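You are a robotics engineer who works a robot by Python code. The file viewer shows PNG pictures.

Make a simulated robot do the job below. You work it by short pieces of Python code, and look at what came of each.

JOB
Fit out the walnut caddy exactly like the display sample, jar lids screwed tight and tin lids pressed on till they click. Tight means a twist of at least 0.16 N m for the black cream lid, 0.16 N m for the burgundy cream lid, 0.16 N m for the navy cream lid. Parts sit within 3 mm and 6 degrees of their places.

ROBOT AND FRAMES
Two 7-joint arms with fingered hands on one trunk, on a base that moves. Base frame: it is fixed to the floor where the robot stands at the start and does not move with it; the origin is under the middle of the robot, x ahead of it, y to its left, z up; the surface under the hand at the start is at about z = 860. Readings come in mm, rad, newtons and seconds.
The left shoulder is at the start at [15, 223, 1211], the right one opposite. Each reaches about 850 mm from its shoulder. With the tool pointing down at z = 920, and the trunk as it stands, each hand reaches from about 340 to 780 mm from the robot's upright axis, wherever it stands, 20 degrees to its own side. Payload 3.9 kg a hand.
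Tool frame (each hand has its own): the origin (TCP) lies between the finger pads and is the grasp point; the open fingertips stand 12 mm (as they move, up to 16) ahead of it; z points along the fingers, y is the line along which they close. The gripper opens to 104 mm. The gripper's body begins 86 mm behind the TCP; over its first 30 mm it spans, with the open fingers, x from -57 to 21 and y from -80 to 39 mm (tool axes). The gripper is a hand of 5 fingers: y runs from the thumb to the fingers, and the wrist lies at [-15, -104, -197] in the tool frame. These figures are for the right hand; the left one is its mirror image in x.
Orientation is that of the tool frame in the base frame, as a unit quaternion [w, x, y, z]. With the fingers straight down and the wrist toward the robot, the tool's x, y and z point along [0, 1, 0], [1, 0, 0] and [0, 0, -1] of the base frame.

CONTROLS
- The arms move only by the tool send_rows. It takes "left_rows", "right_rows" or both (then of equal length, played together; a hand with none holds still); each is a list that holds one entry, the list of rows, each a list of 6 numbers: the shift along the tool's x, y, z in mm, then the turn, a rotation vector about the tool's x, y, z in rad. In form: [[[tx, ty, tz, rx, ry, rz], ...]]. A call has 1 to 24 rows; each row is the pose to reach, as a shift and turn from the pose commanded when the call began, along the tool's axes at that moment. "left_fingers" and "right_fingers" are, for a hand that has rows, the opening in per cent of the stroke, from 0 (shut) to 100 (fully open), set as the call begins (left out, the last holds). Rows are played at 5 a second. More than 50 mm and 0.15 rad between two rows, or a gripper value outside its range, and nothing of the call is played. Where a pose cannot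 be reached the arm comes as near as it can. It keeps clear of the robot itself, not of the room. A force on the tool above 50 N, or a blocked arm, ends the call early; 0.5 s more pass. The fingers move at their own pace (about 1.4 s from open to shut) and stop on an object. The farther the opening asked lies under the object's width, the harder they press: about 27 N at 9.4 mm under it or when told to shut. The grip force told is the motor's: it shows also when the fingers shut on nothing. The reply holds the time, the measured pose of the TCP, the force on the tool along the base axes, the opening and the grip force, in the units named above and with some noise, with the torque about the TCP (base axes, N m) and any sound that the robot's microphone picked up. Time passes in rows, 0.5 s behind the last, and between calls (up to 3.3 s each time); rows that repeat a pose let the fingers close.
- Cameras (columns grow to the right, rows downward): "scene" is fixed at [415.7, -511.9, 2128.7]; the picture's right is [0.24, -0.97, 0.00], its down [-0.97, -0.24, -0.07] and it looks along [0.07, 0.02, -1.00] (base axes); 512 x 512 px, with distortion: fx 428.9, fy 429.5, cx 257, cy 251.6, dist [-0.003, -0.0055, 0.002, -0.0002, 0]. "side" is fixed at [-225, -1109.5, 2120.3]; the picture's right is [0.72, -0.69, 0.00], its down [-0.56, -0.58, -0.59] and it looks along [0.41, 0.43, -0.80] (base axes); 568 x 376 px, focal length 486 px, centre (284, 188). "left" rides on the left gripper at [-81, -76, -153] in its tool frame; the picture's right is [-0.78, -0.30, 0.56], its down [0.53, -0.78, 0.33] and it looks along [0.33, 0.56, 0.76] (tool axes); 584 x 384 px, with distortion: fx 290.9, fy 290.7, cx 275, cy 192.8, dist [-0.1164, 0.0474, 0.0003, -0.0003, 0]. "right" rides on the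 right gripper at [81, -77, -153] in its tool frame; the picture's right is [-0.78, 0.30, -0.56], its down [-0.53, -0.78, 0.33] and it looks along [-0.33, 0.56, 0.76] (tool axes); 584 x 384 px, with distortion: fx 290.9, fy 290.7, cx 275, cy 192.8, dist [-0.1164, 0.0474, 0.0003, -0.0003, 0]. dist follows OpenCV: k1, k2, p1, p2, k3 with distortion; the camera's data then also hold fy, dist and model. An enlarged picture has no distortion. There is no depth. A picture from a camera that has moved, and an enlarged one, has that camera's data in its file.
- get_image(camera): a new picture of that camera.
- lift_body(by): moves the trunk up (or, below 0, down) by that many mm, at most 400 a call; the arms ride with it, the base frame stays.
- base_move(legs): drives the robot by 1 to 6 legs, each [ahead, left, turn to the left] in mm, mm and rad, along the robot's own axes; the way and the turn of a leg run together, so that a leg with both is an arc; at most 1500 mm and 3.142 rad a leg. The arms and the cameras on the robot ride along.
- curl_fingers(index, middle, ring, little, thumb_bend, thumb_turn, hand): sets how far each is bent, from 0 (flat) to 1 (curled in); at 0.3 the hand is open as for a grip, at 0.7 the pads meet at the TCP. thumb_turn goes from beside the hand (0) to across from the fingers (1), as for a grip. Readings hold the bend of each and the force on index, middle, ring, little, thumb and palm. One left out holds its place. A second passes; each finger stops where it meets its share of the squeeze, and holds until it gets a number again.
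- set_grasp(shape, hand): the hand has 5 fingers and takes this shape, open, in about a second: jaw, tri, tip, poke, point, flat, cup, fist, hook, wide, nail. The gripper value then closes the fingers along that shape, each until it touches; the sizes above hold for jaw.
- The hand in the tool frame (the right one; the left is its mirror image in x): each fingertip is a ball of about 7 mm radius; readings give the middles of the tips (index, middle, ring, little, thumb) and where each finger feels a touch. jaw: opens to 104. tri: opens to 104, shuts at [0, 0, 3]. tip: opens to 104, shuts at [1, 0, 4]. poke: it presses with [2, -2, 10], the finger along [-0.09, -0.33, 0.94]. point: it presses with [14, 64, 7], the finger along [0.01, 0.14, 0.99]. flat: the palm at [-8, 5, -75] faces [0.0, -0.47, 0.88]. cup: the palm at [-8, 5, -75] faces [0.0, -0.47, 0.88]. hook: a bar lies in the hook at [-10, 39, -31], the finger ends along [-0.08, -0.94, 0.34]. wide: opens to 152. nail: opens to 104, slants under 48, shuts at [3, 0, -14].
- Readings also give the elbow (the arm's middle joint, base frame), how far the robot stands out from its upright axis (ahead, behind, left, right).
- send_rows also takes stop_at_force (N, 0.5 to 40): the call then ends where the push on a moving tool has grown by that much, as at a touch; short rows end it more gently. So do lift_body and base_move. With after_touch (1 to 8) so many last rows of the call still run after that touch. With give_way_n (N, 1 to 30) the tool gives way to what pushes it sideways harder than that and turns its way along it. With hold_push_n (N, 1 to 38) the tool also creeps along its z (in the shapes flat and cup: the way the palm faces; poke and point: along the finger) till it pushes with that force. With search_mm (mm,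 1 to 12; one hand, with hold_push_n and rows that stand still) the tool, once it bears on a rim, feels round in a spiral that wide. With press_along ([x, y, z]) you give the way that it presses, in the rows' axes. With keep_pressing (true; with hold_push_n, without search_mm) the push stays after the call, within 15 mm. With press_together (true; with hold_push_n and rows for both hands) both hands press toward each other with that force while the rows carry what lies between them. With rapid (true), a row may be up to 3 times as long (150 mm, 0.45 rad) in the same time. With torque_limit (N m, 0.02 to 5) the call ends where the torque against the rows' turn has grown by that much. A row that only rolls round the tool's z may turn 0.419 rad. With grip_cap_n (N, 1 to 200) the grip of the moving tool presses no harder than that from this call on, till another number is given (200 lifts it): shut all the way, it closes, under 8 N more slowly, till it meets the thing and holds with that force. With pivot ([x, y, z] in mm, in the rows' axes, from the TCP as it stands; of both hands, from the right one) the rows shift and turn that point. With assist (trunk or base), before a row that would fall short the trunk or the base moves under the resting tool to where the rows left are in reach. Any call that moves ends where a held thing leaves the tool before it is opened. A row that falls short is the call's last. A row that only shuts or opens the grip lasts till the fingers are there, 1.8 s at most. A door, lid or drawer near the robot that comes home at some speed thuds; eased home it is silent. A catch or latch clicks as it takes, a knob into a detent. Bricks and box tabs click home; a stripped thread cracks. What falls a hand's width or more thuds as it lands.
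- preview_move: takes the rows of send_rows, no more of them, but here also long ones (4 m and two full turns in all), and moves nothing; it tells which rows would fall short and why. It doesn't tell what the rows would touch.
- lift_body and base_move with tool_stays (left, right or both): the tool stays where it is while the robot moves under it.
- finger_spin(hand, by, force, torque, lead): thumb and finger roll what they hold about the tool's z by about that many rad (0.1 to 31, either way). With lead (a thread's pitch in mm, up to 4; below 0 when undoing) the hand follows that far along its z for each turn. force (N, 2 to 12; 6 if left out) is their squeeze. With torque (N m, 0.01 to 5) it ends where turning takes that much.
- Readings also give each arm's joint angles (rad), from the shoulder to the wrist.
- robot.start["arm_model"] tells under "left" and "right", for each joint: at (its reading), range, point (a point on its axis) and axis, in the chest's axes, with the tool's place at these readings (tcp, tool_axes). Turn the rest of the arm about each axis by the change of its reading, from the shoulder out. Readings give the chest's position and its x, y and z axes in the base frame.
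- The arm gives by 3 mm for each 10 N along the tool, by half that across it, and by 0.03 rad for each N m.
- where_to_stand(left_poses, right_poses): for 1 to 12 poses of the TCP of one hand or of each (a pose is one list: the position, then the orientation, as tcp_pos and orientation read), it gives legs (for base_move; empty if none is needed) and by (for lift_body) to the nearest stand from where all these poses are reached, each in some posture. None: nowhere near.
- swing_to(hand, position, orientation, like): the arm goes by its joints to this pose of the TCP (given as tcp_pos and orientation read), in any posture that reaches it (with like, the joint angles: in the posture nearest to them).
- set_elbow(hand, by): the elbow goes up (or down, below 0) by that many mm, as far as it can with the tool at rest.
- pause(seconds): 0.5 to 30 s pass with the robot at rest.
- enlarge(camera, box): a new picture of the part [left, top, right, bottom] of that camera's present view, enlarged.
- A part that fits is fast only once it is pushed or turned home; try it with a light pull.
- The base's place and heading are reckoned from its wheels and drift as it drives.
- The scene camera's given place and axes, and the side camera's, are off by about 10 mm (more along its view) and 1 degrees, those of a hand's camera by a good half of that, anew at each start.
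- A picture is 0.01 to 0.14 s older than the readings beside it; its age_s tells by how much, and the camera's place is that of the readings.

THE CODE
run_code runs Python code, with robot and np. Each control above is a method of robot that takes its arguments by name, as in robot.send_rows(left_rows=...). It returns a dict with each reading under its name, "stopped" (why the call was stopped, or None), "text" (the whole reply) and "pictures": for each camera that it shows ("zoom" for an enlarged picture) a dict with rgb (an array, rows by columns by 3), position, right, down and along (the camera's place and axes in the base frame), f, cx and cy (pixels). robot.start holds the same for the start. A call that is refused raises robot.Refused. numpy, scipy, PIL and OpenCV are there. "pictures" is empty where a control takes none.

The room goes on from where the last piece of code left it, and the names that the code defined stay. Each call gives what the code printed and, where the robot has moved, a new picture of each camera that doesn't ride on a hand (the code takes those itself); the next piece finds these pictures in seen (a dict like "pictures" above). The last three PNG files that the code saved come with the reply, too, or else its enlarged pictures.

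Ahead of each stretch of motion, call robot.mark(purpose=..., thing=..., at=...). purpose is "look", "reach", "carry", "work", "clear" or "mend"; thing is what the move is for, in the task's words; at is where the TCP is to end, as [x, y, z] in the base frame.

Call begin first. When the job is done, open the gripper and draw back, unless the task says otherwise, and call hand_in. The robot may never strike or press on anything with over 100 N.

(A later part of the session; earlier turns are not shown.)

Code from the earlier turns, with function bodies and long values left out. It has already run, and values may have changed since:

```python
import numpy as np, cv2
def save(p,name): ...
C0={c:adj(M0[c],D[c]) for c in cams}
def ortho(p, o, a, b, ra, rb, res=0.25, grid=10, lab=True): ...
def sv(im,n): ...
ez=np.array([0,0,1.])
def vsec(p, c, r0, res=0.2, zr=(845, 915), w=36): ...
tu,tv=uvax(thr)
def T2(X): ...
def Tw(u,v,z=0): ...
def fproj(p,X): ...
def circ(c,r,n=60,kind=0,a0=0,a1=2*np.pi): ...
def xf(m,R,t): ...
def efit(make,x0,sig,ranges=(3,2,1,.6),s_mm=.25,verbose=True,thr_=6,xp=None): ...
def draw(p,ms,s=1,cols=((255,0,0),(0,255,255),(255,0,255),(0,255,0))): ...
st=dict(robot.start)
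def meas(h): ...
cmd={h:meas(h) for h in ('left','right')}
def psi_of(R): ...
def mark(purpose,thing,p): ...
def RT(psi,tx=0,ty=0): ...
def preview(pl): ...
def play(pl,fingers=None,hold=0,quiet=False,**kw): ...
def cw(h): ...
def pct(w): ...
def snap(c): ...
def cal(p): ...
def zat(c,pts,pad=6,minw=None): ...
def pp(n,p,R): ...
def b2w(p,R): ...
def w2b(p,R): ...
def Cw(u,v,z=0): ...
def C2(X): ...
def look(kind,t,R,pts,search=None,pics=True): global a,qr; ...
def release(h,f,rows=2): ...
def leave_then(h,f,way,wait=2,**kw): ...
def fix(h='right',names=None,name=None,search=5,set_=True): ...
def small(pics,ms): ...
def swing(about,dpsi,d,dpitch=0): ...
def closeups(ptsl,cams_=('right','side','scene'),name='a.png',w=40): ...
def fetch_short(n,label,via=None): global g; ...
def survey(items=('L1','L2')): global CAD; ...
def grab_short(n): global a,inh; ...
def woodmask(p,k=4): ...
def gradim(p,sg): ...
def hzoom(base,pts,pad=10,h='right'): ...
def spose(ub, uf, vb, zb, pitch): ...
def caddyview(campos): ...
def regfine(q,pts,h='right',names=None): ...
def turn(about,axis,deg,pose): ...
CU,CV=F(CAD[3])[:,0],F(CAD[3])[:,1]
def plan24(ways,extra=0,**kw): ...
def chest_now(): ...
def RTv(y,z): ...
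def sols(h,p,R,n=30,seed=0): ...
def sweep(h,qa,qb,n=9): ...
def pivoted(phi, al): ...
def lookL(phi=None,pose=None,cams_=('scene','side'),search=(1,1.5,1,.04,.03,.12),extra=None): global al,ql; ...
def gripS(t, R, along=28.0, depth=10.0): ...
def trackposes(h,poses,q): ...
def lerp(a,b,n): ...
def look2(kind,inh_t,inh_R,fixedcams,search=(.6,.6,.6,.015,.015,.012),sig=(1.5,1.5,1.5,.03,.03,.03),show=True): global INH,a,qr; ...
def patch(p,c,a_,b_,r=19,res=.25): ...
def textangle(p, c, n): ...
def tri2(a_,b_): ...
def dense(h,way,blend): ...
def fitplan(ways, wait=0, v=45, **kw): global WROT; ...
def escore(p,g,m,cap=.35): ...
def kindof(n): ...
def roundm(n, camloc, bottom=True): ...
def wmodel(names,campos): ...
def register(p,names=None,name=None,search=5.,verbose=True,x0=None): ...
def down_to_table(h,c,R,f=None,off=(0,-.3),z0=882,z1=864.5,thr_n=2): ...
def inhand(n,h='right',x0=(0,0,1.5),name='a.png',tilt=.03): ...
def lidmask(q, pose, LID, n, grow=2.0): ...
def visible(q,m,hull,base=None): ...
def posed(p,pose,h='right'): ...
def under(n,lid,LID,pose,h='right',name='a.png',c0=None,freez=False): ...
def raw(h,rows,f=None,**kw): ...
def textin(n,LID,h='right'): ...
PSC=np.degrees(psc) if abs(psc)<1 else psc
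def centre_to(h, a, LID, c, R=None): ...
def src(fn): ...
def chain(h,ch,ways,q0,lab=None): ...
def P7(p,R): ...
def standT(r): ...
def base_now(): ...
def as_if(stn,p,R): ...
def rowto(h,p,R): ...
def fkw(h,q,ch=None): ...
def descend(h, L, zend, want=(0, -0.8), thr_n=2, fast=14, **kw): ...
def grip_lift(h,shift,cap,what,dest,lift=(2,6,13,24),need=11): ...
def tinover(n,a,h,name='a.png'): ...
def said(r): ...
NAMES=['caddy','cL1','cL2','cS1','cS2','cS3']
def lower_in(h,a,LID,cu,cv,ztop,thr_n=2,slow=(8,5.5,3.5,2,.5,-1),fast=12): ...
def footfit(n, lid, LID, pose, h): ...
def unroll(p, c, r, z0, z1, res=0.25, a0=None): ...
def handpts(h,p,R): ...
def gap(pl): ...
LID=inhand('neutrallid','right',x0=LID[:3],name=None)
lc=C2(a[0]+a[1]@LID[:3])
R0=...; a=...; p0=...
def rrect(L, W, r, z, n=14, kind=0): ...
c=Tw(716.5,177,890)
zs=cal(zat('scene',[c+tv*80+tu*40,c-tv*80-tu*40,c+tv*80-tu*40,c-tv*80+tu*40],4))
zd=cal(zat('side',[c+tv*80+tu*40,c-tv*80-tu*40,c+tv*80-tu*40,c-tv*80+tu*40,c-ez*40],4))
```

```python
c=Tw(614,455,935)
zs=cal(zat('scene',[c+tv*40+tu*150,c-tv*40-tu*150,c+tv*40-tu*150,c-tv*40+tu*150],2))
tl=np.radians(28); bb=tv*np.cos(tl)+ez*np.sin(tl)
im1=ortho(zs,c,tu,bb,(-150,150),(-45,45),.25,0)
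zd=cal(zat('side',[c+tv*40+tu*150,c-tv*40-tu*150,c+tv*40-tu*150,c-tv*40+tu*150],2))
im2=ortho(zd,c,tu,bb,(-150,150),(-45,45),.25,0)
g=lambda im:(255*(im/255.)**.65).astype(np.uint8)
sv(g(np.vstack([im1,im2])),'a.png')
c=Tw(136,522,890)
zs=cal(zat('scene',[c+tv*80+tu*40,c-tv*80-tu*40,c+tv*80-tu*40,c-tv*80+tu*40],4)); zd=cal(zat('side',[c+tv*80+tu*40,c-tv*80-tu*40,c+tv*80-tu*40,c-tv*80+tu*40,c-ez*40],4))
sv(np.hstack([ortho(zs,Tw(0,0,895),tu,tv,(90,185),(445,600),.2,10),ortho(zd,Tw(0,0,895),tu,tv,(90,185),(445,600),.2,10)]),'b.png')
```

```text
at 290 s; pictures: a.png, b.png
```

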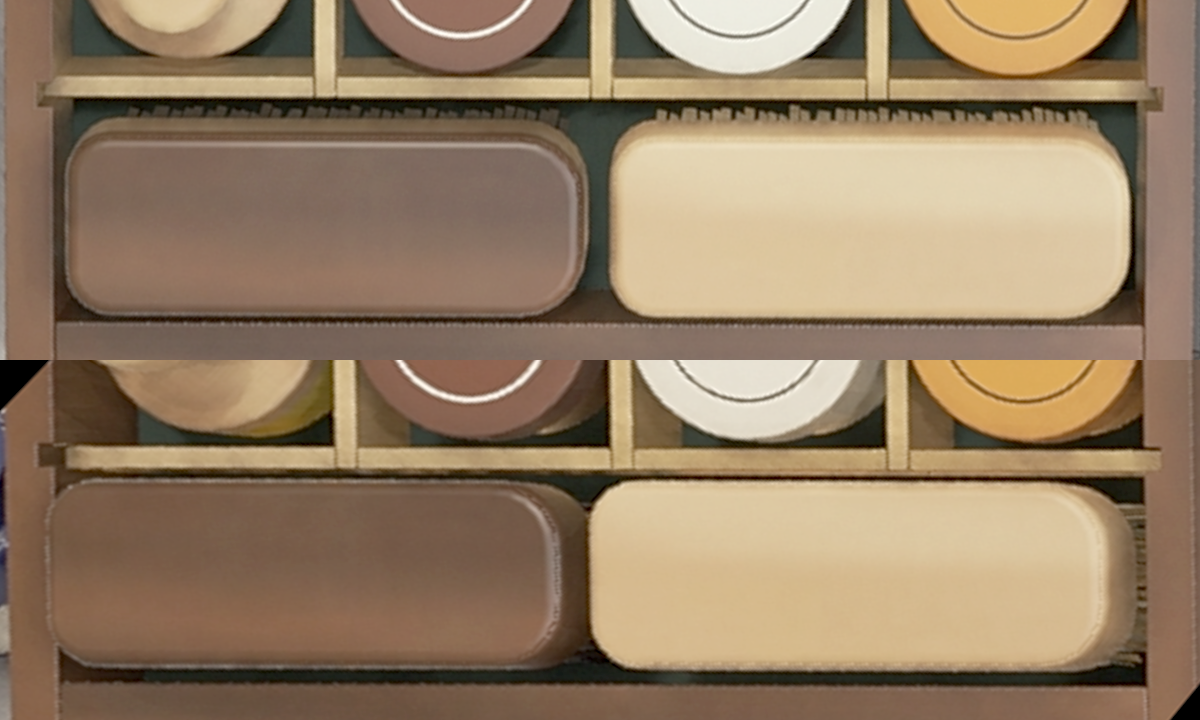

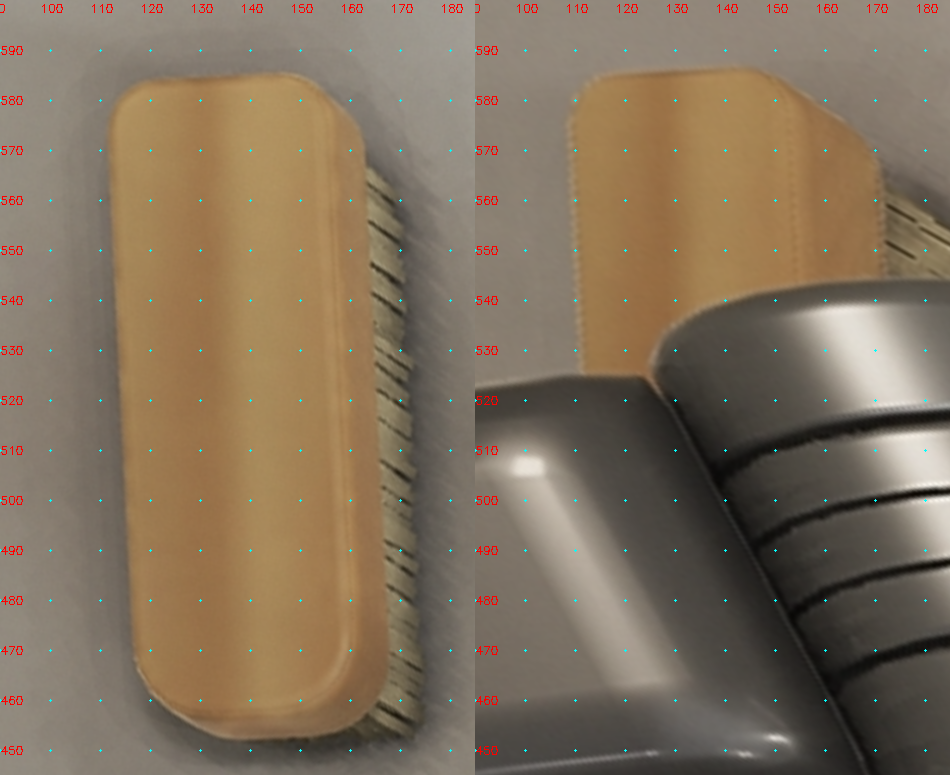

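```python
def brushm(L=127.6,W=45.,r1=11.,r2=17.,z=0.):
    # local x along the brush toward its rounder end, z up
    out=[]
    for sx,sy,a0,r in ((1,1,0,r2),(-1,1,np.pi/2,r1),(-1,-1,np.pi,r1),(1,-1,1.5*np.pi,r2)): out.append(circ([sx*(L/2-r),sy*(W/2-r),z],r,7,0,a0,a0+np.pi/2))
    def ln(a,b,n):
        a=np.array(a,float); b=np.array(b,float); t=(b-a)/np.linalg.norm(b-a); return np.array([[*(a+(b-a)*s),*t,0] for s in (np.arange(n)+.5)/n])
    out+=[ln([L/2-r2,W/2,z],[-L/2+r1,W/2,z],40),ln([-L/2+r1,-W/2,z],[L/2-r2,-W/2,z],40),ln([-L/2,W/2-r1,z],[-L/2,-W/2+r1,z],14),ln([L/2,-W/2+r2,z],[L/2,W/2-r2,z],8)]
    return np.vstack(out)
DB=Tw(716.3,176.7,898); p0,R0=cw('right'); R1=RT(-95)
mark('reach','dark brush',DB-ez*2)
ways={'right':[(p0+ez*55,R0),(DB+ez*85+tu*45+tv*5,RT(-88)),(DB+ez*42,R1)]}
pl,kw=fitplan(ways,blend=40); print(len(pl['right']),kw); pv=preview({'right':pl['right']+[w2b(DB,R1)]})
if 'every row' in pv['text']:
    r=play(pl,{'right':pct(62)},**kw)
    p=snap('right'); save(p,'a.png')
```

```text
18 {}
preview 19 rows: every row is in reach
right fingertips at the last pose, as now bent (base frame): [[454.0, -613.0, 901.0], [438.0, -606.0, 901.0], [442.0, -557.0, 961.0], [432.0, -552.0, 968.0], [478.0, -536.0, 903.0]]
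t=294.6 stopped: None ["right joints allow a turn about the tool's z of: [0.175, -2.443]"]
  right T [713.1 174.8 942.8] psi -94.13 tilt [-0.29  0.29] F [-0.5, -0.1, 0.1] Tq [0.03, 0.0, 0.0] w 62.7 grip 0.1 [0.0, 0.1, 0.1, 0.1, 0.1, 0.1]
at 295 s; pictures: scene, side, a.png
```

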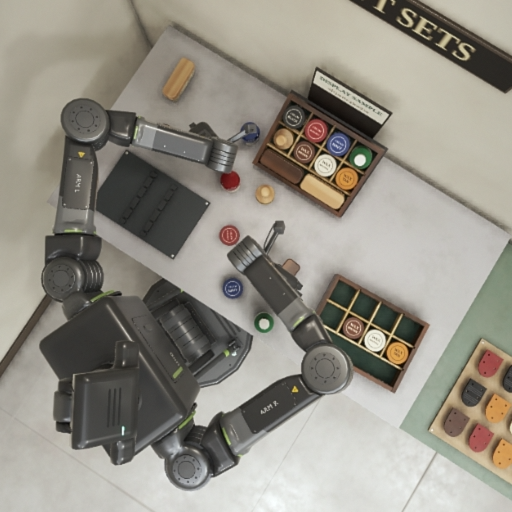

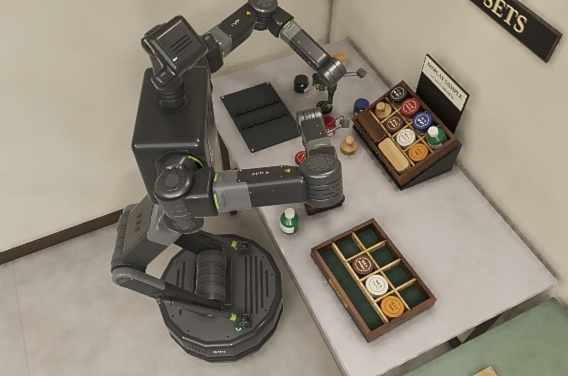

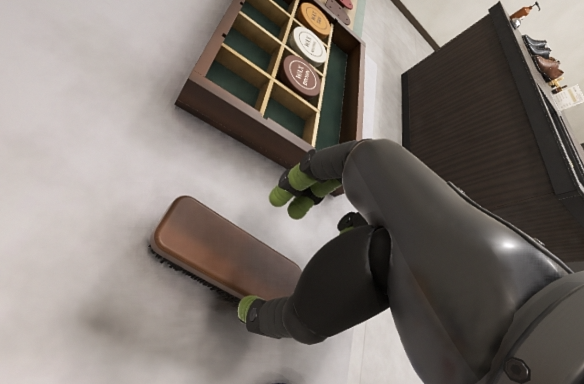

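```python
def brushsil(camloc,zt=-1.8,zb=-17.,inset=.4):
    m=brushm(); n=np.c_[m[:,4],-m[:,3],0*m[:,0]]; v=camloc-m[:,:3]; v/=np.linalg.norm(v,axis=1)[:,None]; f=(n*v).sum(1)
    m=m.copy(); m[:,2]=np.where(f>0,zb,zt); m[:,:3]-=inset*n; return m[np.abs(f)>.04]
def BR(hd): # frame of a brush whose rounder end points to heading hd (deg, psi convention)
    x=-np.sin(np.radians(hd))*tu+np.cos(np.radians(hd))*tv; return np.array([x,np.cross(ez,x),ez]).T
def fitbrush(qs,c,hd,sig=(3,3,1,3,1.),name=None,mask=None):
    ms=[]
    for q in qs:
        m=brushsil(BR(hd).T@(q['position']-c))
        if mask is not None and q['cam'] in('left','right'): m=m[visible(mask,xf(m,BR(hd),c),None)]
        ms.append(m)
    def mk(x):
        out=[]
        for q,m in zip(qs,ms):
            m=m.copy(); m[m[:,2]<-5,2]+=x[4]; out.append((q,xf(m,BR(x[3]),x[:3])))
        return out
    x=efit(mk,np.r_[c,hd,0],sig,ranges=(3,2,1.2,.8,.6))
    print('brush T',T2(x[:3]).round(2),'hd %.2f dz %.2f'%(x[3],x[4]))
    if name: sv(np.vstack([cv2.resize(draw(q,[m],1),(584,384)) for q,m in mk(x)]),name)
    return x
a=fix('right',NAMES,None,search=7,set_=False)
q=posed(snap('right'),a); z=hzoom(q,[DB+tv*70,DB-tv*40,DB+tv*70+tu*30,DB+tv*70-tu*30-ez*30],10)
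xb=fitbrush([z,q],DB,175,name='a.png',mask=q)
print('in tool',(a[1].T@(xb[:3]-a[0])).round(2))
```

```text
fit [(1027, 1527, 0.18)] sd [0.2375 0.2353 0.2729 0.0006 0.0008 0.0005]
  cam shift T [5.06 0.38 2.3 ] rot deg T [-0.15  0.07 -0.54]
actual T [714.77 174.23 945.03] psi -94.66 tilt(u,v) [-0.3  -0.39]
cmd    T [716.3 176.7 940. ] psi -95.00 tilt(u,v) [0. 0.]
  fit [(59, 116, 0.1), (61, 116, 0.16)] sd [0.2975 0.4081 0.9794 0.134  0.9849]
brush T [716.13 174.93 897.96] hd 174.03 dz 0.12
in tool [ 1.16  1.52 47.06]
at 295 s; pictures: a.png
```

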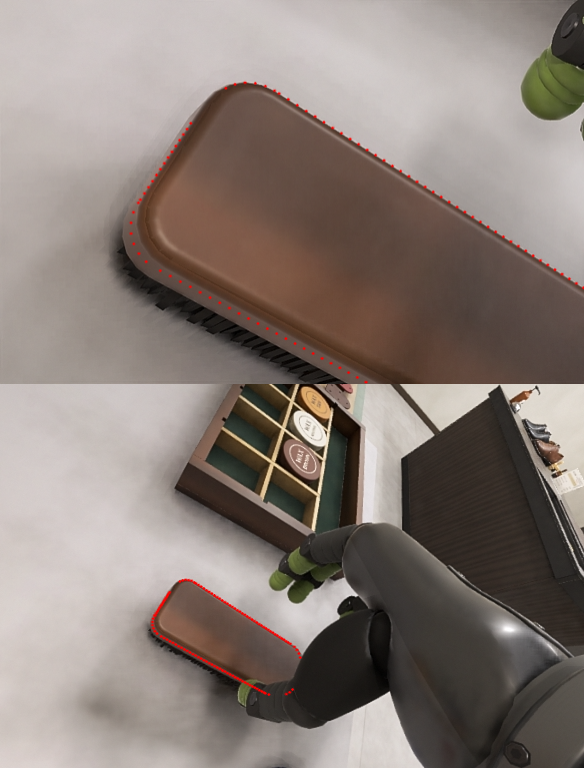

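```python
print(type(C0), list(C0.keys()) if isinstance(C0,dict) else len(C0))
for k,v in (C0.items() if isinstance(C0,dict) else enumerate(C0)): print(k,v['rgb'].shape,v.get('cam'))
def crop(q,pts,pad=25):
    uv=fproj(q,np.array(pts)); lo=np.maximum(uv.min(0)-pad,0).astype(int); hi=(uv.max(0)+pad).astype(int); w=dict(q); w['rgb']=q['rgb'][lo[1]:hi[1],lo[0]:hi[0]].copy(); w['cx']=q['cx']-lo[0]; w['cy']=q['cy']-lo[1]
    for k in list(w):
        if k.startswith('_'): w.pop(k)
    return w
print([k for k in z.keys()])
sv(np.hstack([vsec(z,DB+BR(175)@[-40,0,0],22.5,zr=(850,915),w=30)]),'b.png')
c=Tw(716.3,176.7,0); ax=BR(175)
ims=[]
for w,s in ((z,-1),(C0['side'],1)):
    ims.append(ortho(w,c+ax[:,1]*22.5*s,ax[:,0],ez,(-75,75),(850,915),.2,5))
sv(np.vstack(ims),'a.png')
```

```text
<class 'dict'> ['scene', 'side', 'right', 'left']
scene (2058, 2374, 3) scene
side (1710, 1831, 3) side
right (1519, 1908, 3) right
left (1372, 1469, 3) left
['position', 'right', 'down', 'along', 'f', 'cx', 'cy', 'age_s', 'rgb', 'cam']
at 295 s; pictures: b.png, a.png
```

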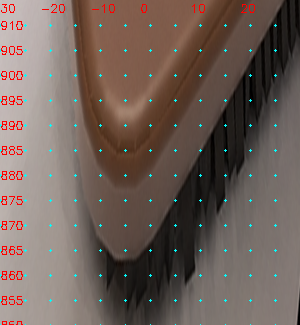

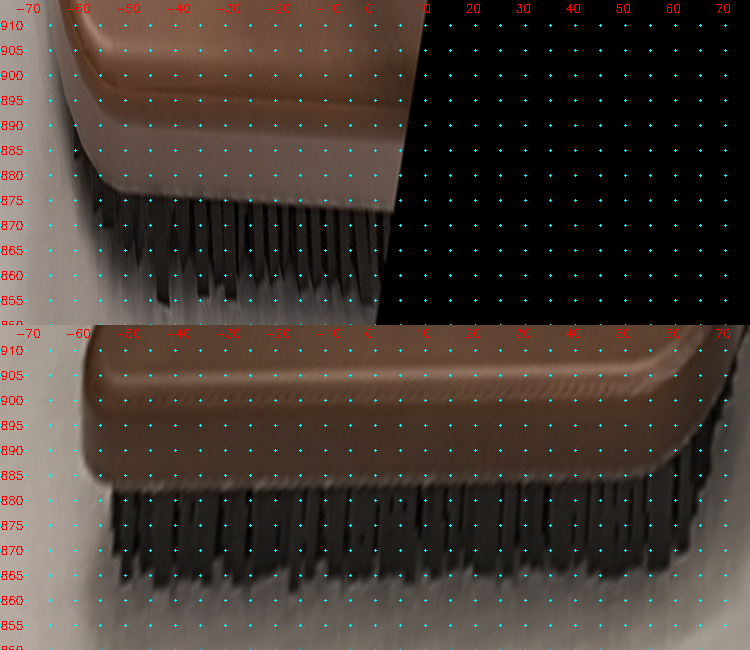

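```python
def brushsil(camloc,zt=-1.8,zb=-20.,inset=0.):
    m=brushm(); n=np.c_[m[:,4],-m[:,3],0*m[:,0]]; v=camloc-m[:,:3]; v/=np.linalg.norm(v,axis=1)[:,None]; f=(n*v).sum(1)
    m=m.copy(); m[:,2]=np.where(f>0,zb,zt); m[f<=0,:3]-=.4*n[f<=0]; return m[np.abs(f)>.04]
xs=fitbrush([C0['scene'],C0['side']],Tw(716.3,176.7,899.5),174.4,sig=(3,3,2,3,2.))
xh=fitbrush([z,q],Tw(715.8,176.2,899.5),174.2,sig=(3,3,.1,3,.1),name='a.png',mask=q)
print('in tool',(a[1].T@(xh[:3]-a[0])).round(2))
```

```text
fit [(64, 68, 0.04), (124, 129, 0.04)] sd [0.1176 0.0683 0.1641 0.0938 0.2031]
brush T [716.24 175.78 901.71] hd 174.17 dz 1.16
  fit [(70, 115, 0.27), (69, 115, 0.31)] sd [0.1282 0.0977 0.0996 0.1321 0.0996]
brush T [715.04 174.81 899.51] hd 174.67 dz -0.01
in tool [ 0.93  0.44 45.51]
at 295 s; pictures: a.png
```

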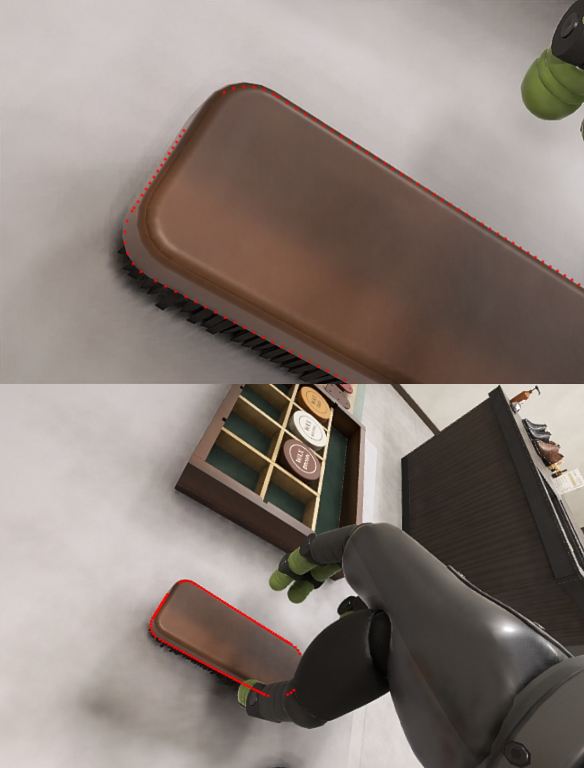

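```python
def brushsil(camloc,zt=-1.8,zb=-18.85,inset=0.):
    m=brushm(); n=np.c_[m[:,4],-m[:,3],0*m[:,0]]; v=camloc-m[:,:3]; v/=np.linalg.norm(v,axis=1)[:,None]; f=(n*v).sum(1)
    m=m.copy(); m[:,2]=np.where(f>0,zb,zt); m[f<=0,:3]-=.4*n[f<=0]; return m[np.abs(f)>.04]
xh=fitbrush([z,q],Tw(714.6,176.2,901.7),174.2,sig=(3,3,2,3,.5),name='a.png',mask=q)
print('in tool',(a[1].T@(xh[:3]-a[0])).round(2))
xl=fitbrush([C0['scene'],C0['side']],Tw(138.5,519,901.7),182,sig=(3,3,2,3,.5))
```

```text
fit [(79, 115, 0.08), (94, 115, 0.07)] sd [0.219  0.2284 0.5989 0.1118 0.4769]
brush T [713.43 175.42 903.57] hd 174.07 dz -0.12
in tool [ 1.38 -1.23 41.46]
  fit [(111, 129, 0.17), (109, 129, 0.09)] sd [0.154  0.1064 0.1761 0.1088 0.1654]
brush T [138.29 519.47 901.21] hd 182.84 dz 0.59
at 295 s; pictures: a.png
```

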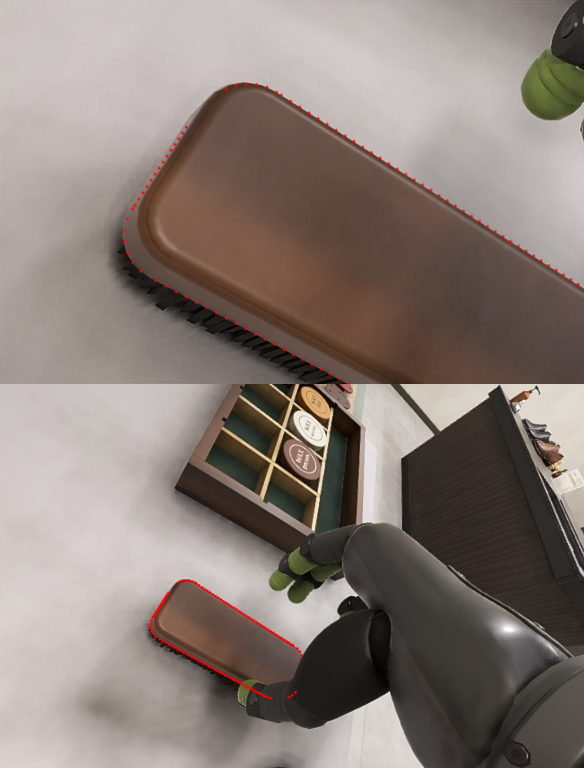

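```python
cmd['right']=w2b(a[0],RT(psi_of(a[1]))); p0,R0=cw('right'); R1=RT(psi_of(a[1])-1.2)
g=p0+R0@[.7,0,44.3]
r=play({'right':[w2b(*w) for w in lerp((p0,R0),(g+ez*6,R1),3)]+[w2b(g+ez*2,R1),w2b(g,R1)]},stop_at_force=3)
def brushin(h,x0,name='a.png',sig=(3,3,2,3,.01)):
    pose=cw(h); q=posed(snap(h),pose,h); c=pose[0]+pose[1]@np.array(x0[:3]); hd=psi_of(pose[1])+x0[3]; ax=BR(hd); s=1 if (q['position']-c)@ax[:,0]>0 else -1
    z=hzoom(q,[c+ax@[s*68,y,zz] for y in(-25,25) for zz in (0,-22)]+[c-ax[:,0]*s*15],8,h)
    x=fitbrush([z,q],c,hd,sig=sig,name=name,mask=q); t=np.r_[pose[1].T@(x[:3]-pose[0]),x[3]-psi_of(pose[1])]; print('  in tool',t.round(2)); return t
if r['stopped'] is None:
    ok=grip_lift('right',(0,0,0),15,'dark brush',Cw(-68.2,-69.6,10),lift=(2,6,13,26,44),need=10)
    B=brushin('right',(.7,-1.2,-2.8,270))
```

```text
t=296.9 stopped: None ["right joints allow a turn about the tool's z of: [0.175, -2.443]"]
  right T [711.4 176.4 899.4] psi -95.66 tilt [-0.04  0.36] F [-0.1, 0.3, 0.3] Tq [0.02, -0.02, -0.01] w 62.7 grip 0.1 [0.0, 0.0, 0.0, 0.1, 0.0, 0.0]
t=299.3 stopped: None ["right joints allow a turn about the tool's z of: [0.175, -2.443]"]
  right T [711.2 176.3 899.3] psi -95.66 tilt [-0.04  0.36] F [0.3, -0.3, -0.5] Tq [-0.02, 0.03, 0.01] w 39.2 grip 14.7 [7.3, 7.0, 0.0, 0.1, 14.3, 0.0]
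[[9.3, 21.3, 3.9], [-8.3, 21.3, 3.3], None, None, [0.0, -25.1, 2.8]]
t=300.7 stopped: None ["right joints allow a turn about the tool's z of: [0.0, -2.443]"]
  right T [710.3 175.6 942.6] psi -95.66 tilt [-0.04  0.36] F [-1.1, -0.4, -0.5] Tq [0.01, -0.02, 0.02] w 39.2 grip 15.3 [7.2, 7.1, 0.1, 0.0, 14.3, 0.0]
[[9.3, 21.5, 4.1], [-9.2, 21.0, 4.1], None, None, [0.1, -24.5, 3.2]]
  fit [(66, 102, 0.06), (79, 102, 0.07)] sd [0.1473 0.1963 0.4068 0.1487 0.01  ]
brush T [711.94 175.89 947.63] hd 174.36 dz -0.00
  in tool [  0.67  -2.97  -2.9  270.22]
at 301 s; pictures: scene, side, a.png
```

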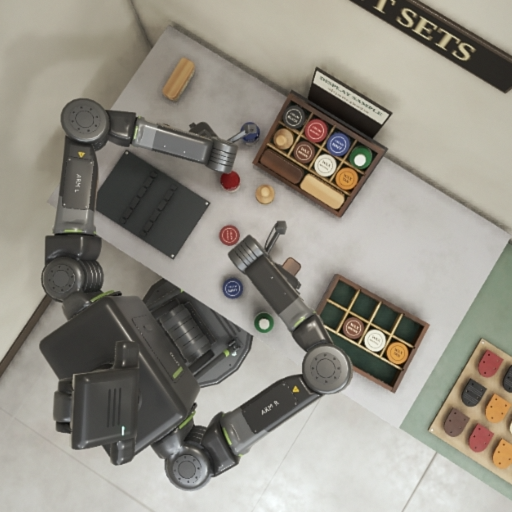

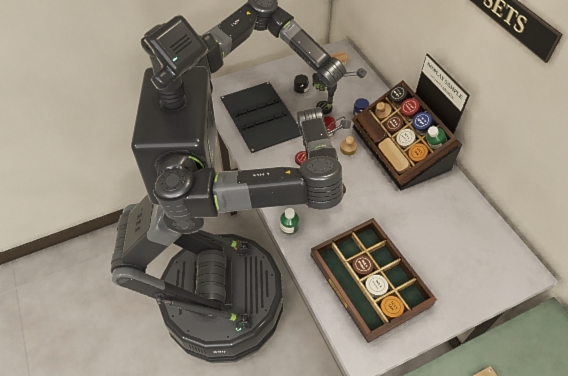

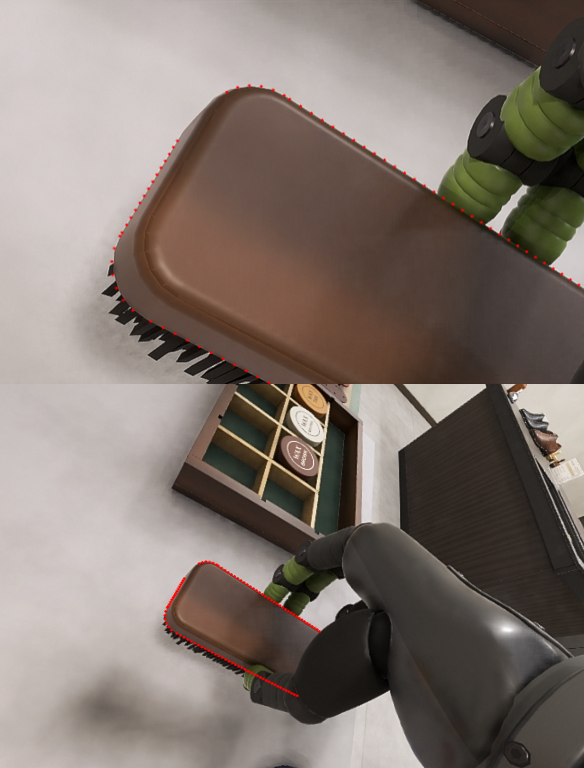

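```python
p0,R0=cw('right'); R1=RT(PSC-90-B[3]+360+.5)
tgt=Cw(-68.2,-69.6,13+42)-R1@B[:3]
ways={'right':[(p0+ez*28+(tgt-p0)*np.array([.15,.15,0]),RT(-85)),(tgt+ez*18+(p0-tgt)*np.array([.1,.1,0]),RT(-2)),(tgt,R1)]}
pl,kw=fitplan(ways); print(len(pl['right']),kw); pv=preview({'right':pl['right']+[w2b(tgt-ez*42,R1)]})
if 'every row' in pv['text']:
    r=play(pl,**kw); print(st['right_touch'])
    a=fix('right',NAMES,'b.png',search=7,set_=False); cmd['right']=w2b(a[0],RT(psi_of(a[1])))
    B=brushin('right',B); print('brush C',C2(a[0]+a[1]@B[:3]).round(2),'hd err',round((psi_of(a[1])+B[3]-PSC+90+180)%360-180,2))
```

```text
16 {}
preview 17 rows: every row is in reach
right fingertips at the last pose, as now bent (base frame): [[355.0, -754.0, 908.0], [350.0, -772.0, 908.0], [316.0, -780.0, 977.0], [312.0, -791.0, 982.0], [298.0, -748.0, 909.0]]
t=305.0 stopped: None ["right joints allow a turn about the tool's z of: [2.269, -3.491]"]
  right T [928.4 106.8 948.1] psi 3.57 tilt [0.09 0.64] F [0.7, 0.1, -0.8] Tq [0.01, -0.01, 0.0] w 39.2 grip 14.8 [7.2, 7.0, 0.0, 0.0, 14.1, 0.0]
[[9.1, 20.6, 3.7], [-8.4, 21.0, 4.1], None, None, [-0.5, -25.8, 3.6]]
  fit [(575, 1000, 0.09)] sd [4.300e-01 2.543e-01 1.789e-01 9.000e-04 1.500e-03 4.000e-04]
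  cam shift T [ 4.5  -0.2   1.16] rot deg T [-0.04 -0.08 -0.35]
actual T [933.24 105.58 948.79] psi 3.12 tilt(u,v) [-0.51 -0.22]
cmd    T [931.54 105.22 952.81] psi 3.58 tilt(u,v) [0. 0.]
  fit [(68, 103, 0.08), (75, 103, 0.15)] sd [0.2338 0.1409 0.448  0.1829 0.01  ]
brush T [932.65 102.45 951.82] hd 273.07 dz -0.00
  in tool [  0.76  -3.09  -3.03 269.95]
brush C [-66.58 -69.45  51.12] hd err -0.23
at 305 s; pictures: scene, side, b.png, a.png
```

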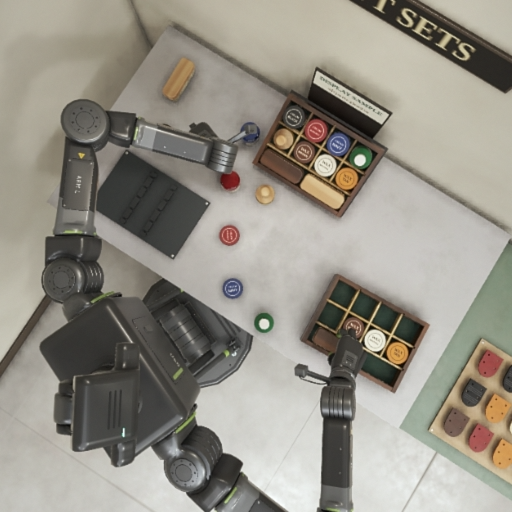

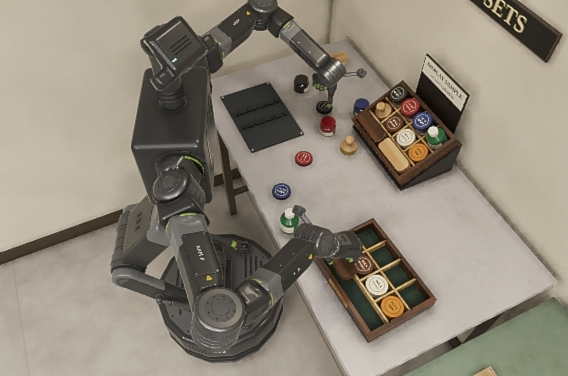

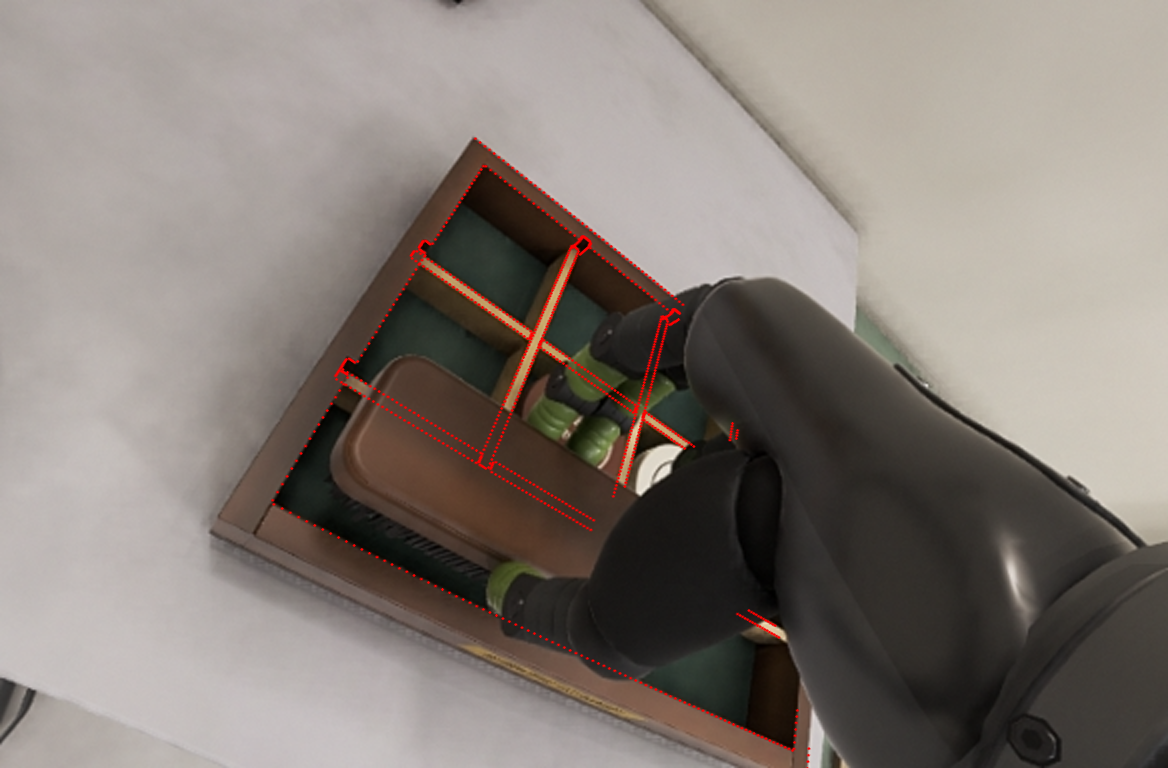

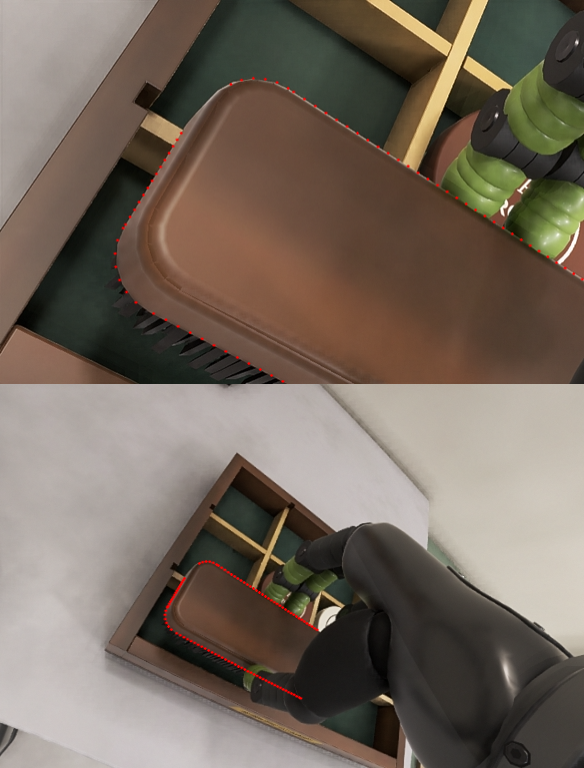

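```python
r=lower_in('right',a,B,-68.0,-69.6,12.5,thr_n=2.5)
a=fix('right',NAMES,None,search=7,set_=False); cmd['right']=w2b(a[0],RT(psi_of(a[1])))
B=brushin('right',B); print('brush C',C2(a[0]+a[1]@B[:3]).round(2),'hd err',round((psi_of(a[1])+B[3]-PSC+90+180)%360-180,2)); print(st['right_touch'])
```

```text
t=307.5 stopped: None ["right joints allow a turn about the tool's z of: [2.269, -0.175]"]
  right T [926.9 107.  910.9] psi 4.08 tilt [0.01 0.73] F [-0.7, -0.1, -0.4] Tq [0.01, 0.03, -0.01] w 39.2 grip 15.5 [7.0, 7.0, 0.0, 0.1, 14.7, 0.1]
  fit [(472, 769, 0.09)] sd [0.386  0.2746 0.2332 0.0011 0.0015 0.0007]
  cam shift T [ 5.75 -0.44 -0.05] rot deg T [-0.13 -0.08 -0.53]
actual T [932.08 104.62 910.8 ] psi 3.54 tilt(u,v) [-0.59 -0.33]
cmd    T [931.83 105.34 909.17] psi 3.12 tilt(u,v) [0. 0.]
  fit [(67, 103, 0.06), (67, 103, 0.22)] sd [0.2812 0.1543 0.5176 0.1971 0.01  ]
brush T [931.53 101.68 913.78] hd 273.99 dz 0.00
  in tool [  0.73  -2.9   -2.98 270.45]
brush C [-67.73 -70.15  13.09] hd err 0.69
[[8.6, 20.8, 4.1], [-8.8, 20.8, 4.4], None, None, [0.3, -24.9, 2.6]]
at 308 s; pictures: scene, side, a.png
```

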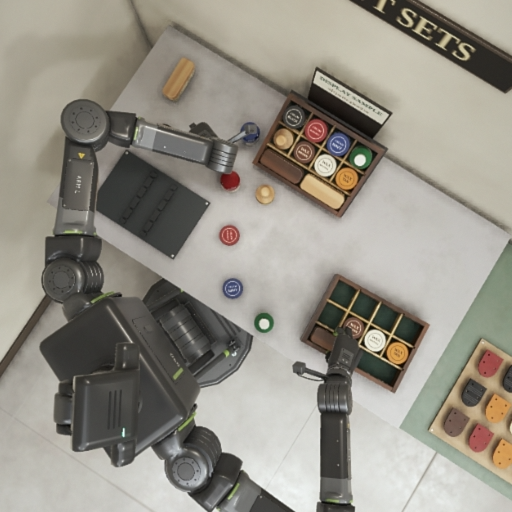

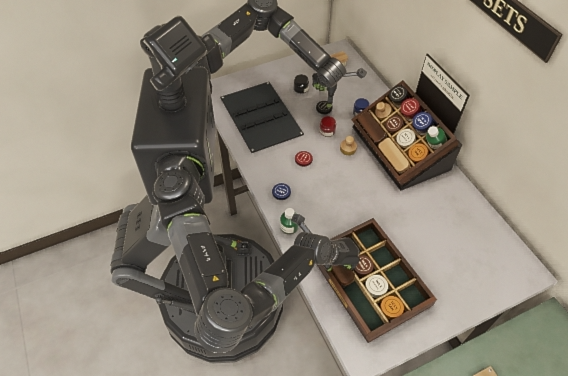

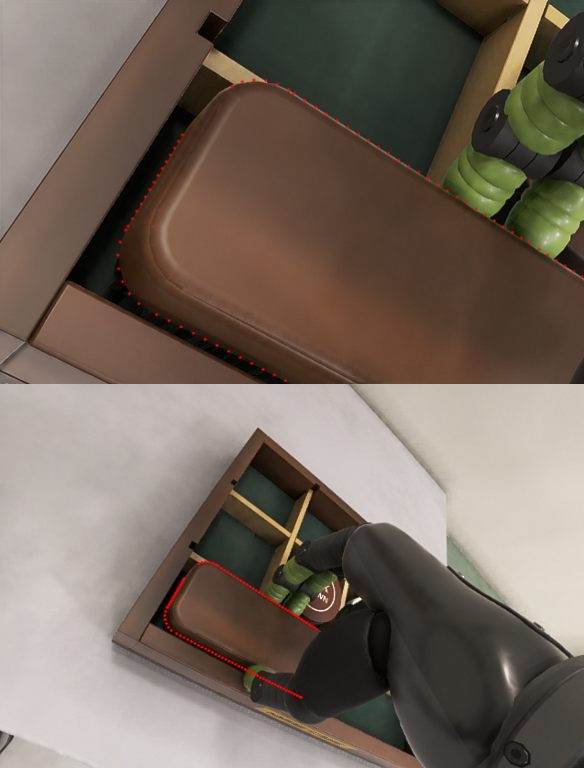

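```python
p0,R0=cw('right'); mark('clear','dark brush',p0+ez*60)
r=play({'right':[w2b(p0-ez*.4,R0)]*2+[w2b(p0,R0)]},{'right':pct(50)})
c=Tw(543,363,880)
zd=cal(zat('side',[c-ez*30,c+ez*40],14)); zs=cal(zat('scene',[c-ez*30,c+ez*40],12))
im=vsec(zd,c,0,res=.15,zr=(825,935),w=36)
im2=ortho(zs,Tw(0,0,880),tu,tv,(505,580),(325,400),.15,10)
H=max(im.shape[0],im2.shape[0]); pad=lambda i:np.pad(i,((0,H-i.shape[0]),(0,0),(0,0)))
sv(np.hstack([pad(im),pad(im2)]),'a.png')
uv=fproj(C0['left'],np.array([c]))[0]; print(uv)
uv=fproj(C0['right'],np.array([c]))[0]; print(uv)
```

```text
t=309.1 stopped: None ["right joints allow a turn about the tool's z of: [2.269, -0.175]"]
  right T [926.6 106.8 910.2] psi 4.08 tilt [-0.08  0.66] F [-0.4, -0.7, 0.8] Tq [-0.01, 0.04, 0.03] w 50.9 grip 0.0 [0.0, 0.0, 0.0, 0.0, 1.5, 0.0]
[1430.50292023 -112.12811158]
[1037.66157498  488.25192206]
at 309 s; pictures: scene, side, a.png
```

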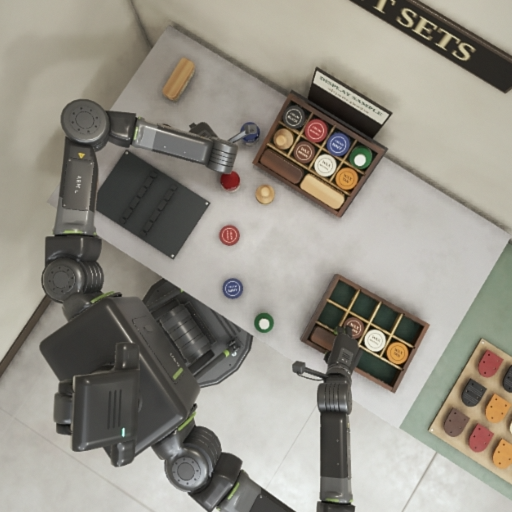

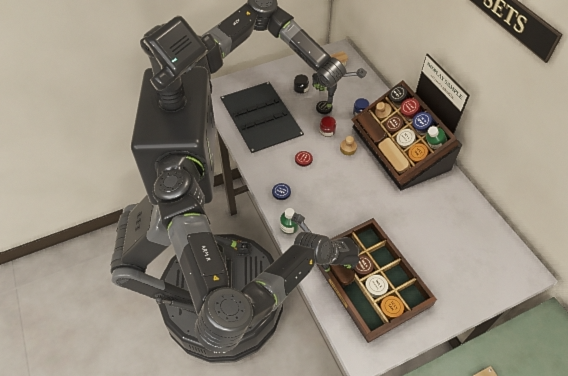

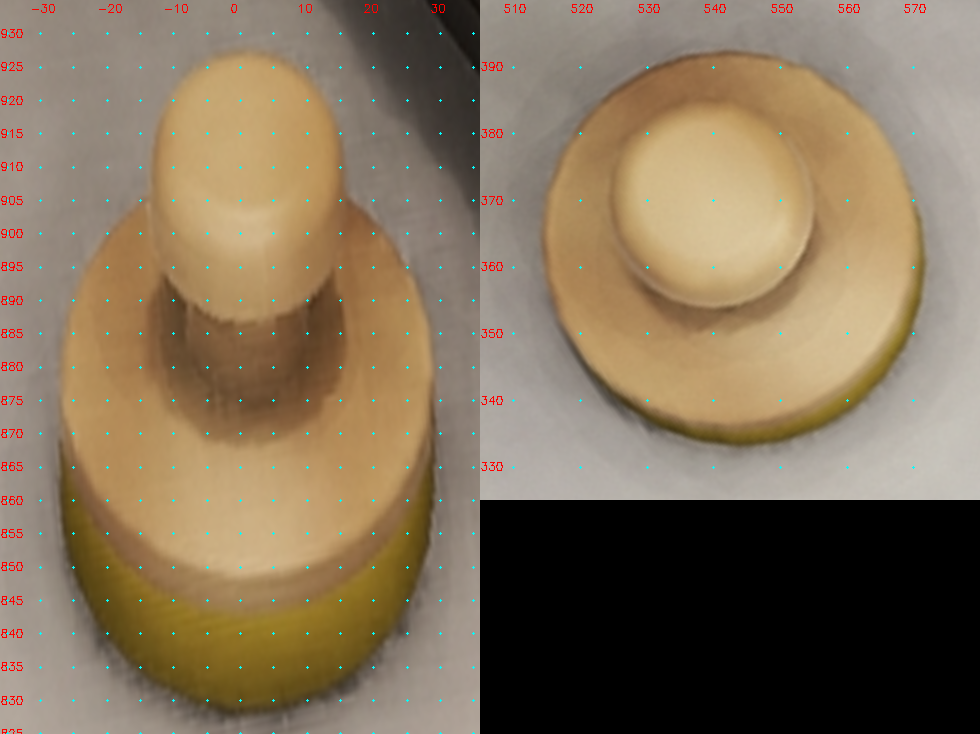

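```python
def daubm(camloc,kz=50.,kr=14.5,hb=20.,r=27.8,knob=True):
    # origin under the middle of the pad
    a0=np.arctan2(camloc[1],camloc[0]); out=[circ([0,0,hb],r,40,0,a0+1.65,a0+2.35),circ([0,0,hb],r,40,0,a0-2.35,a0-1.65)][:]
    out=[o[::3] for o in out]+[circ([0,0,.8],r,36,0,a0-1.3,a0+1.3)]
    if knob:
        k=np.array([0,0,kz]); v=camloc-k; v/=np.linalg.norm(v); e1=np.cross(ez,v); e1/=np.linalg.norm(e1); e2=np.cross(v,e1)
        for t in np.r_[np.linspace(-.3,.3,7),np.pi+np.linspace(-.3,.3,7)]:
            out.append(np.array([[*(k+kr*(np.cos(t)*e1+np.sin(t)*e2)),*(-np.sin(t)*e1+np.cos(t)*e2),0]]))
    return np.vstack(out)
c0=Tw(542.8,364,856.8); qs=[zs,zd]; ms=[daubm(q['position']-c0) for q in qs]
xd=efit(lambda x:[(q,xf(m,np.eye(3),x)) for q,m in zip(qs,ms)],c0,(3,3,.5),ranges=(2,1.2,.8,.6)); print(T2(xd).round(2))
DA=xd.copy(); DA[2]=856.8
p0,R0=cw('right'); R1=RT(62); k=DA+ez*50
mark('reach','dauber',k+ez*2)
ways={'right':[(p0+ez*62,R0),(k+ez*85+tu*40-tv*35,RT(57)),(k+ez*48,R1)]}
pl,kw=fitplan(ways,blend=40); print(len(pl['right']),kw); pv=preview({'right':pl['right']+[w2b(k,R1)]})
print(gap({'right':pl['right']+[w2b(k,R1)],'left':[cmd['left']]*(len(pl['right'])+1)}))
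sv(np.zeros((8,8,3),np.uint8),'a.png')
if 'every row' in pv['text']:
    r=play(pl,{'right':pct(50)},**kw)
    a=fix('right',['redjar','navyjar','redlid'],'a.png',search=6,set_=False); pp('meas',*b2w(*meas('right')))
```

```text
fit [(63, 78, 0.13), (53, 78, 0.3)] sd [0.1286 0.0974 0.2839]
[542.24 364.86 856.91]
15 {}
preview 16 rows: every row is in reach
right fingertips at the last pose, as now bent (base frame): [[715.0, -440.0, 909.0], [728.0, -453.0, 909.0], [711.0, -491.0, 977.0], [720.0, -500.0, 982.0], [672.0, -493.0, 909.0]]
[462. 460. 437. 405. 360. 315. 271. 228. 185. 143. 104.  74.  58.  45.
  41.  64.]
t=313.2 stopped: None ["right joints allow a turn about the tool's z of: [1.745, -0.349]"]
  right T [537.5 364.1 955.8] psi 62.52 tilt [-0.03  0.51] F [-0.1, -1.1, 1.0] Tq [0.0, 0.02, 0.02] w 49.5 grip 0.0 [0.0, 0.0, 0.1, 0.0, 0.0, 0.0]
  fit [(140, 231, 0.21)] sd [0.549  0.711  0.1952 0.0023 0.0017 0.0018]
  cam shift T [ 3.17  4.2  -0.32] rot deg T [ 0.04  0.07 -0.32]
actual T [540.64 368.69 954.63] psi 62.21 tilt(u,v) [-0.62 -0.09]
cmd    T [542.24 364.86 954.8 ] psi 62.00 tilt(u,v) [0. 0.]
meas T [537.5  364.07 955.8 ] psi 62.52 tilt(u,v) [-0.47 -0.19]
at 313 s; pictures: scene, side, a.png
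```

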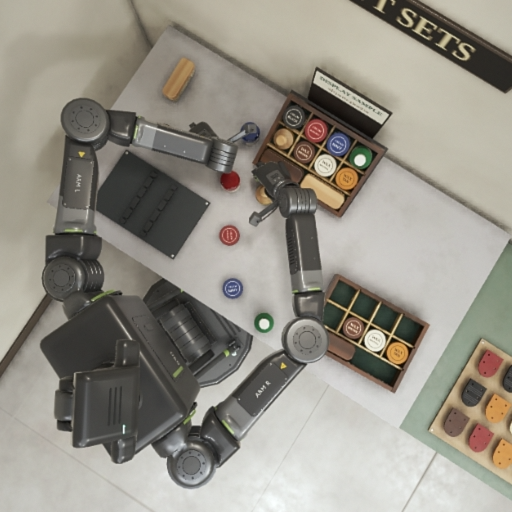

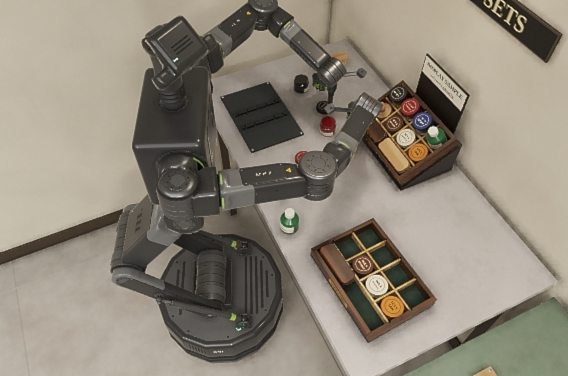

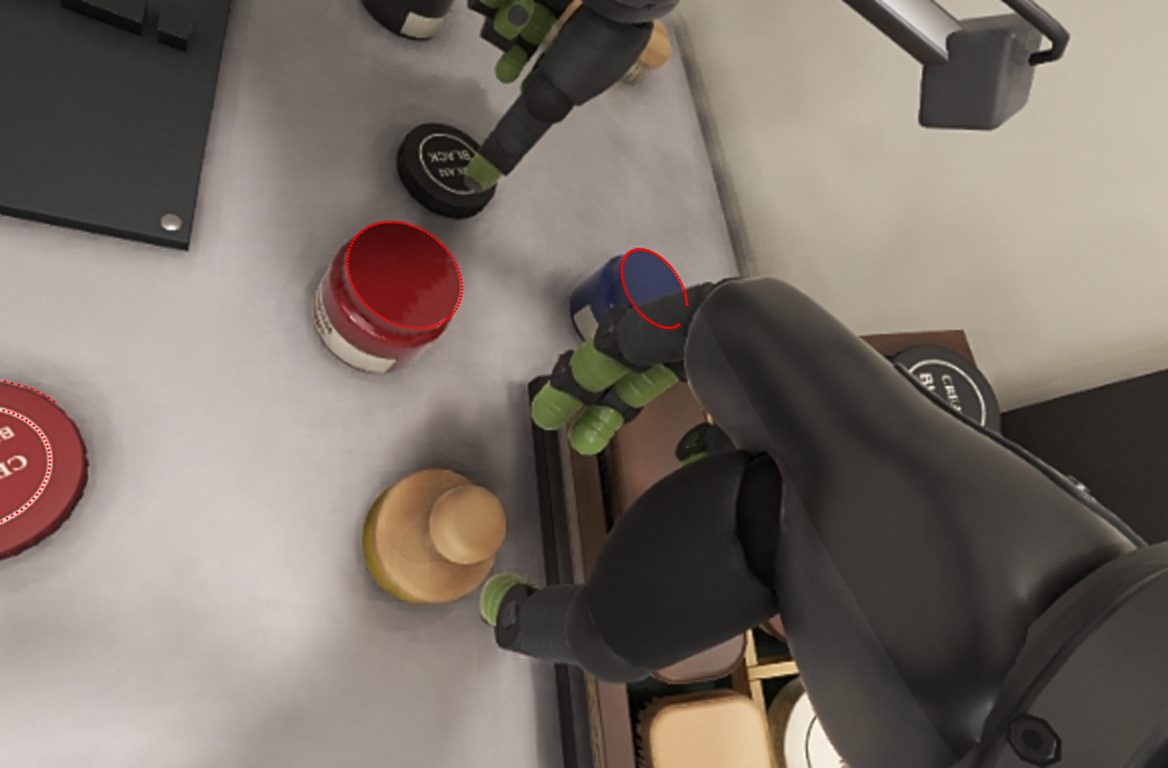

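```python
q=posed(snap('right'),a); z=hzoom(q,[DA+e for e in ([30,30,0],[-30,-30,0],[30,-30,0],[-30,30,0],[0,0,70])],8)
def mk(x): return [(w,xf(daubm(w['position']-x[:3],kz=x[3],kr=x[4],hb=x[5],r=x[6]),np.eye(3),x[:3])) for w in (z,)]
x=efit(mk,np.r_[DA,50,14.5,20,27.8],(3,3,.3,3,1,1,.3),ranges=(3,2,1.2,.8,.6)); print(T2(x[:3]).round(2),x[3:].round(2))
sv(cv2.resize(draw(z,[mk(x)[0][1]],1),None,fx=1.6,fy=1.6),'a.png')
print('knob in tool',(a[1].T@(x[:3]+ez*x[3]-a[0])).round(2))
```

```text
fit [(77, 78, 0.06)] sd [0.2398 0.0843 0.298  1.6751 0.206  0.7209 0.1523]
[541.79 365.33 856.82] [48.94 14.76 20.19 27.97]
knob in tool [ 2.11 -3.01 48.86]
at 313 s; pictures: a.png
```

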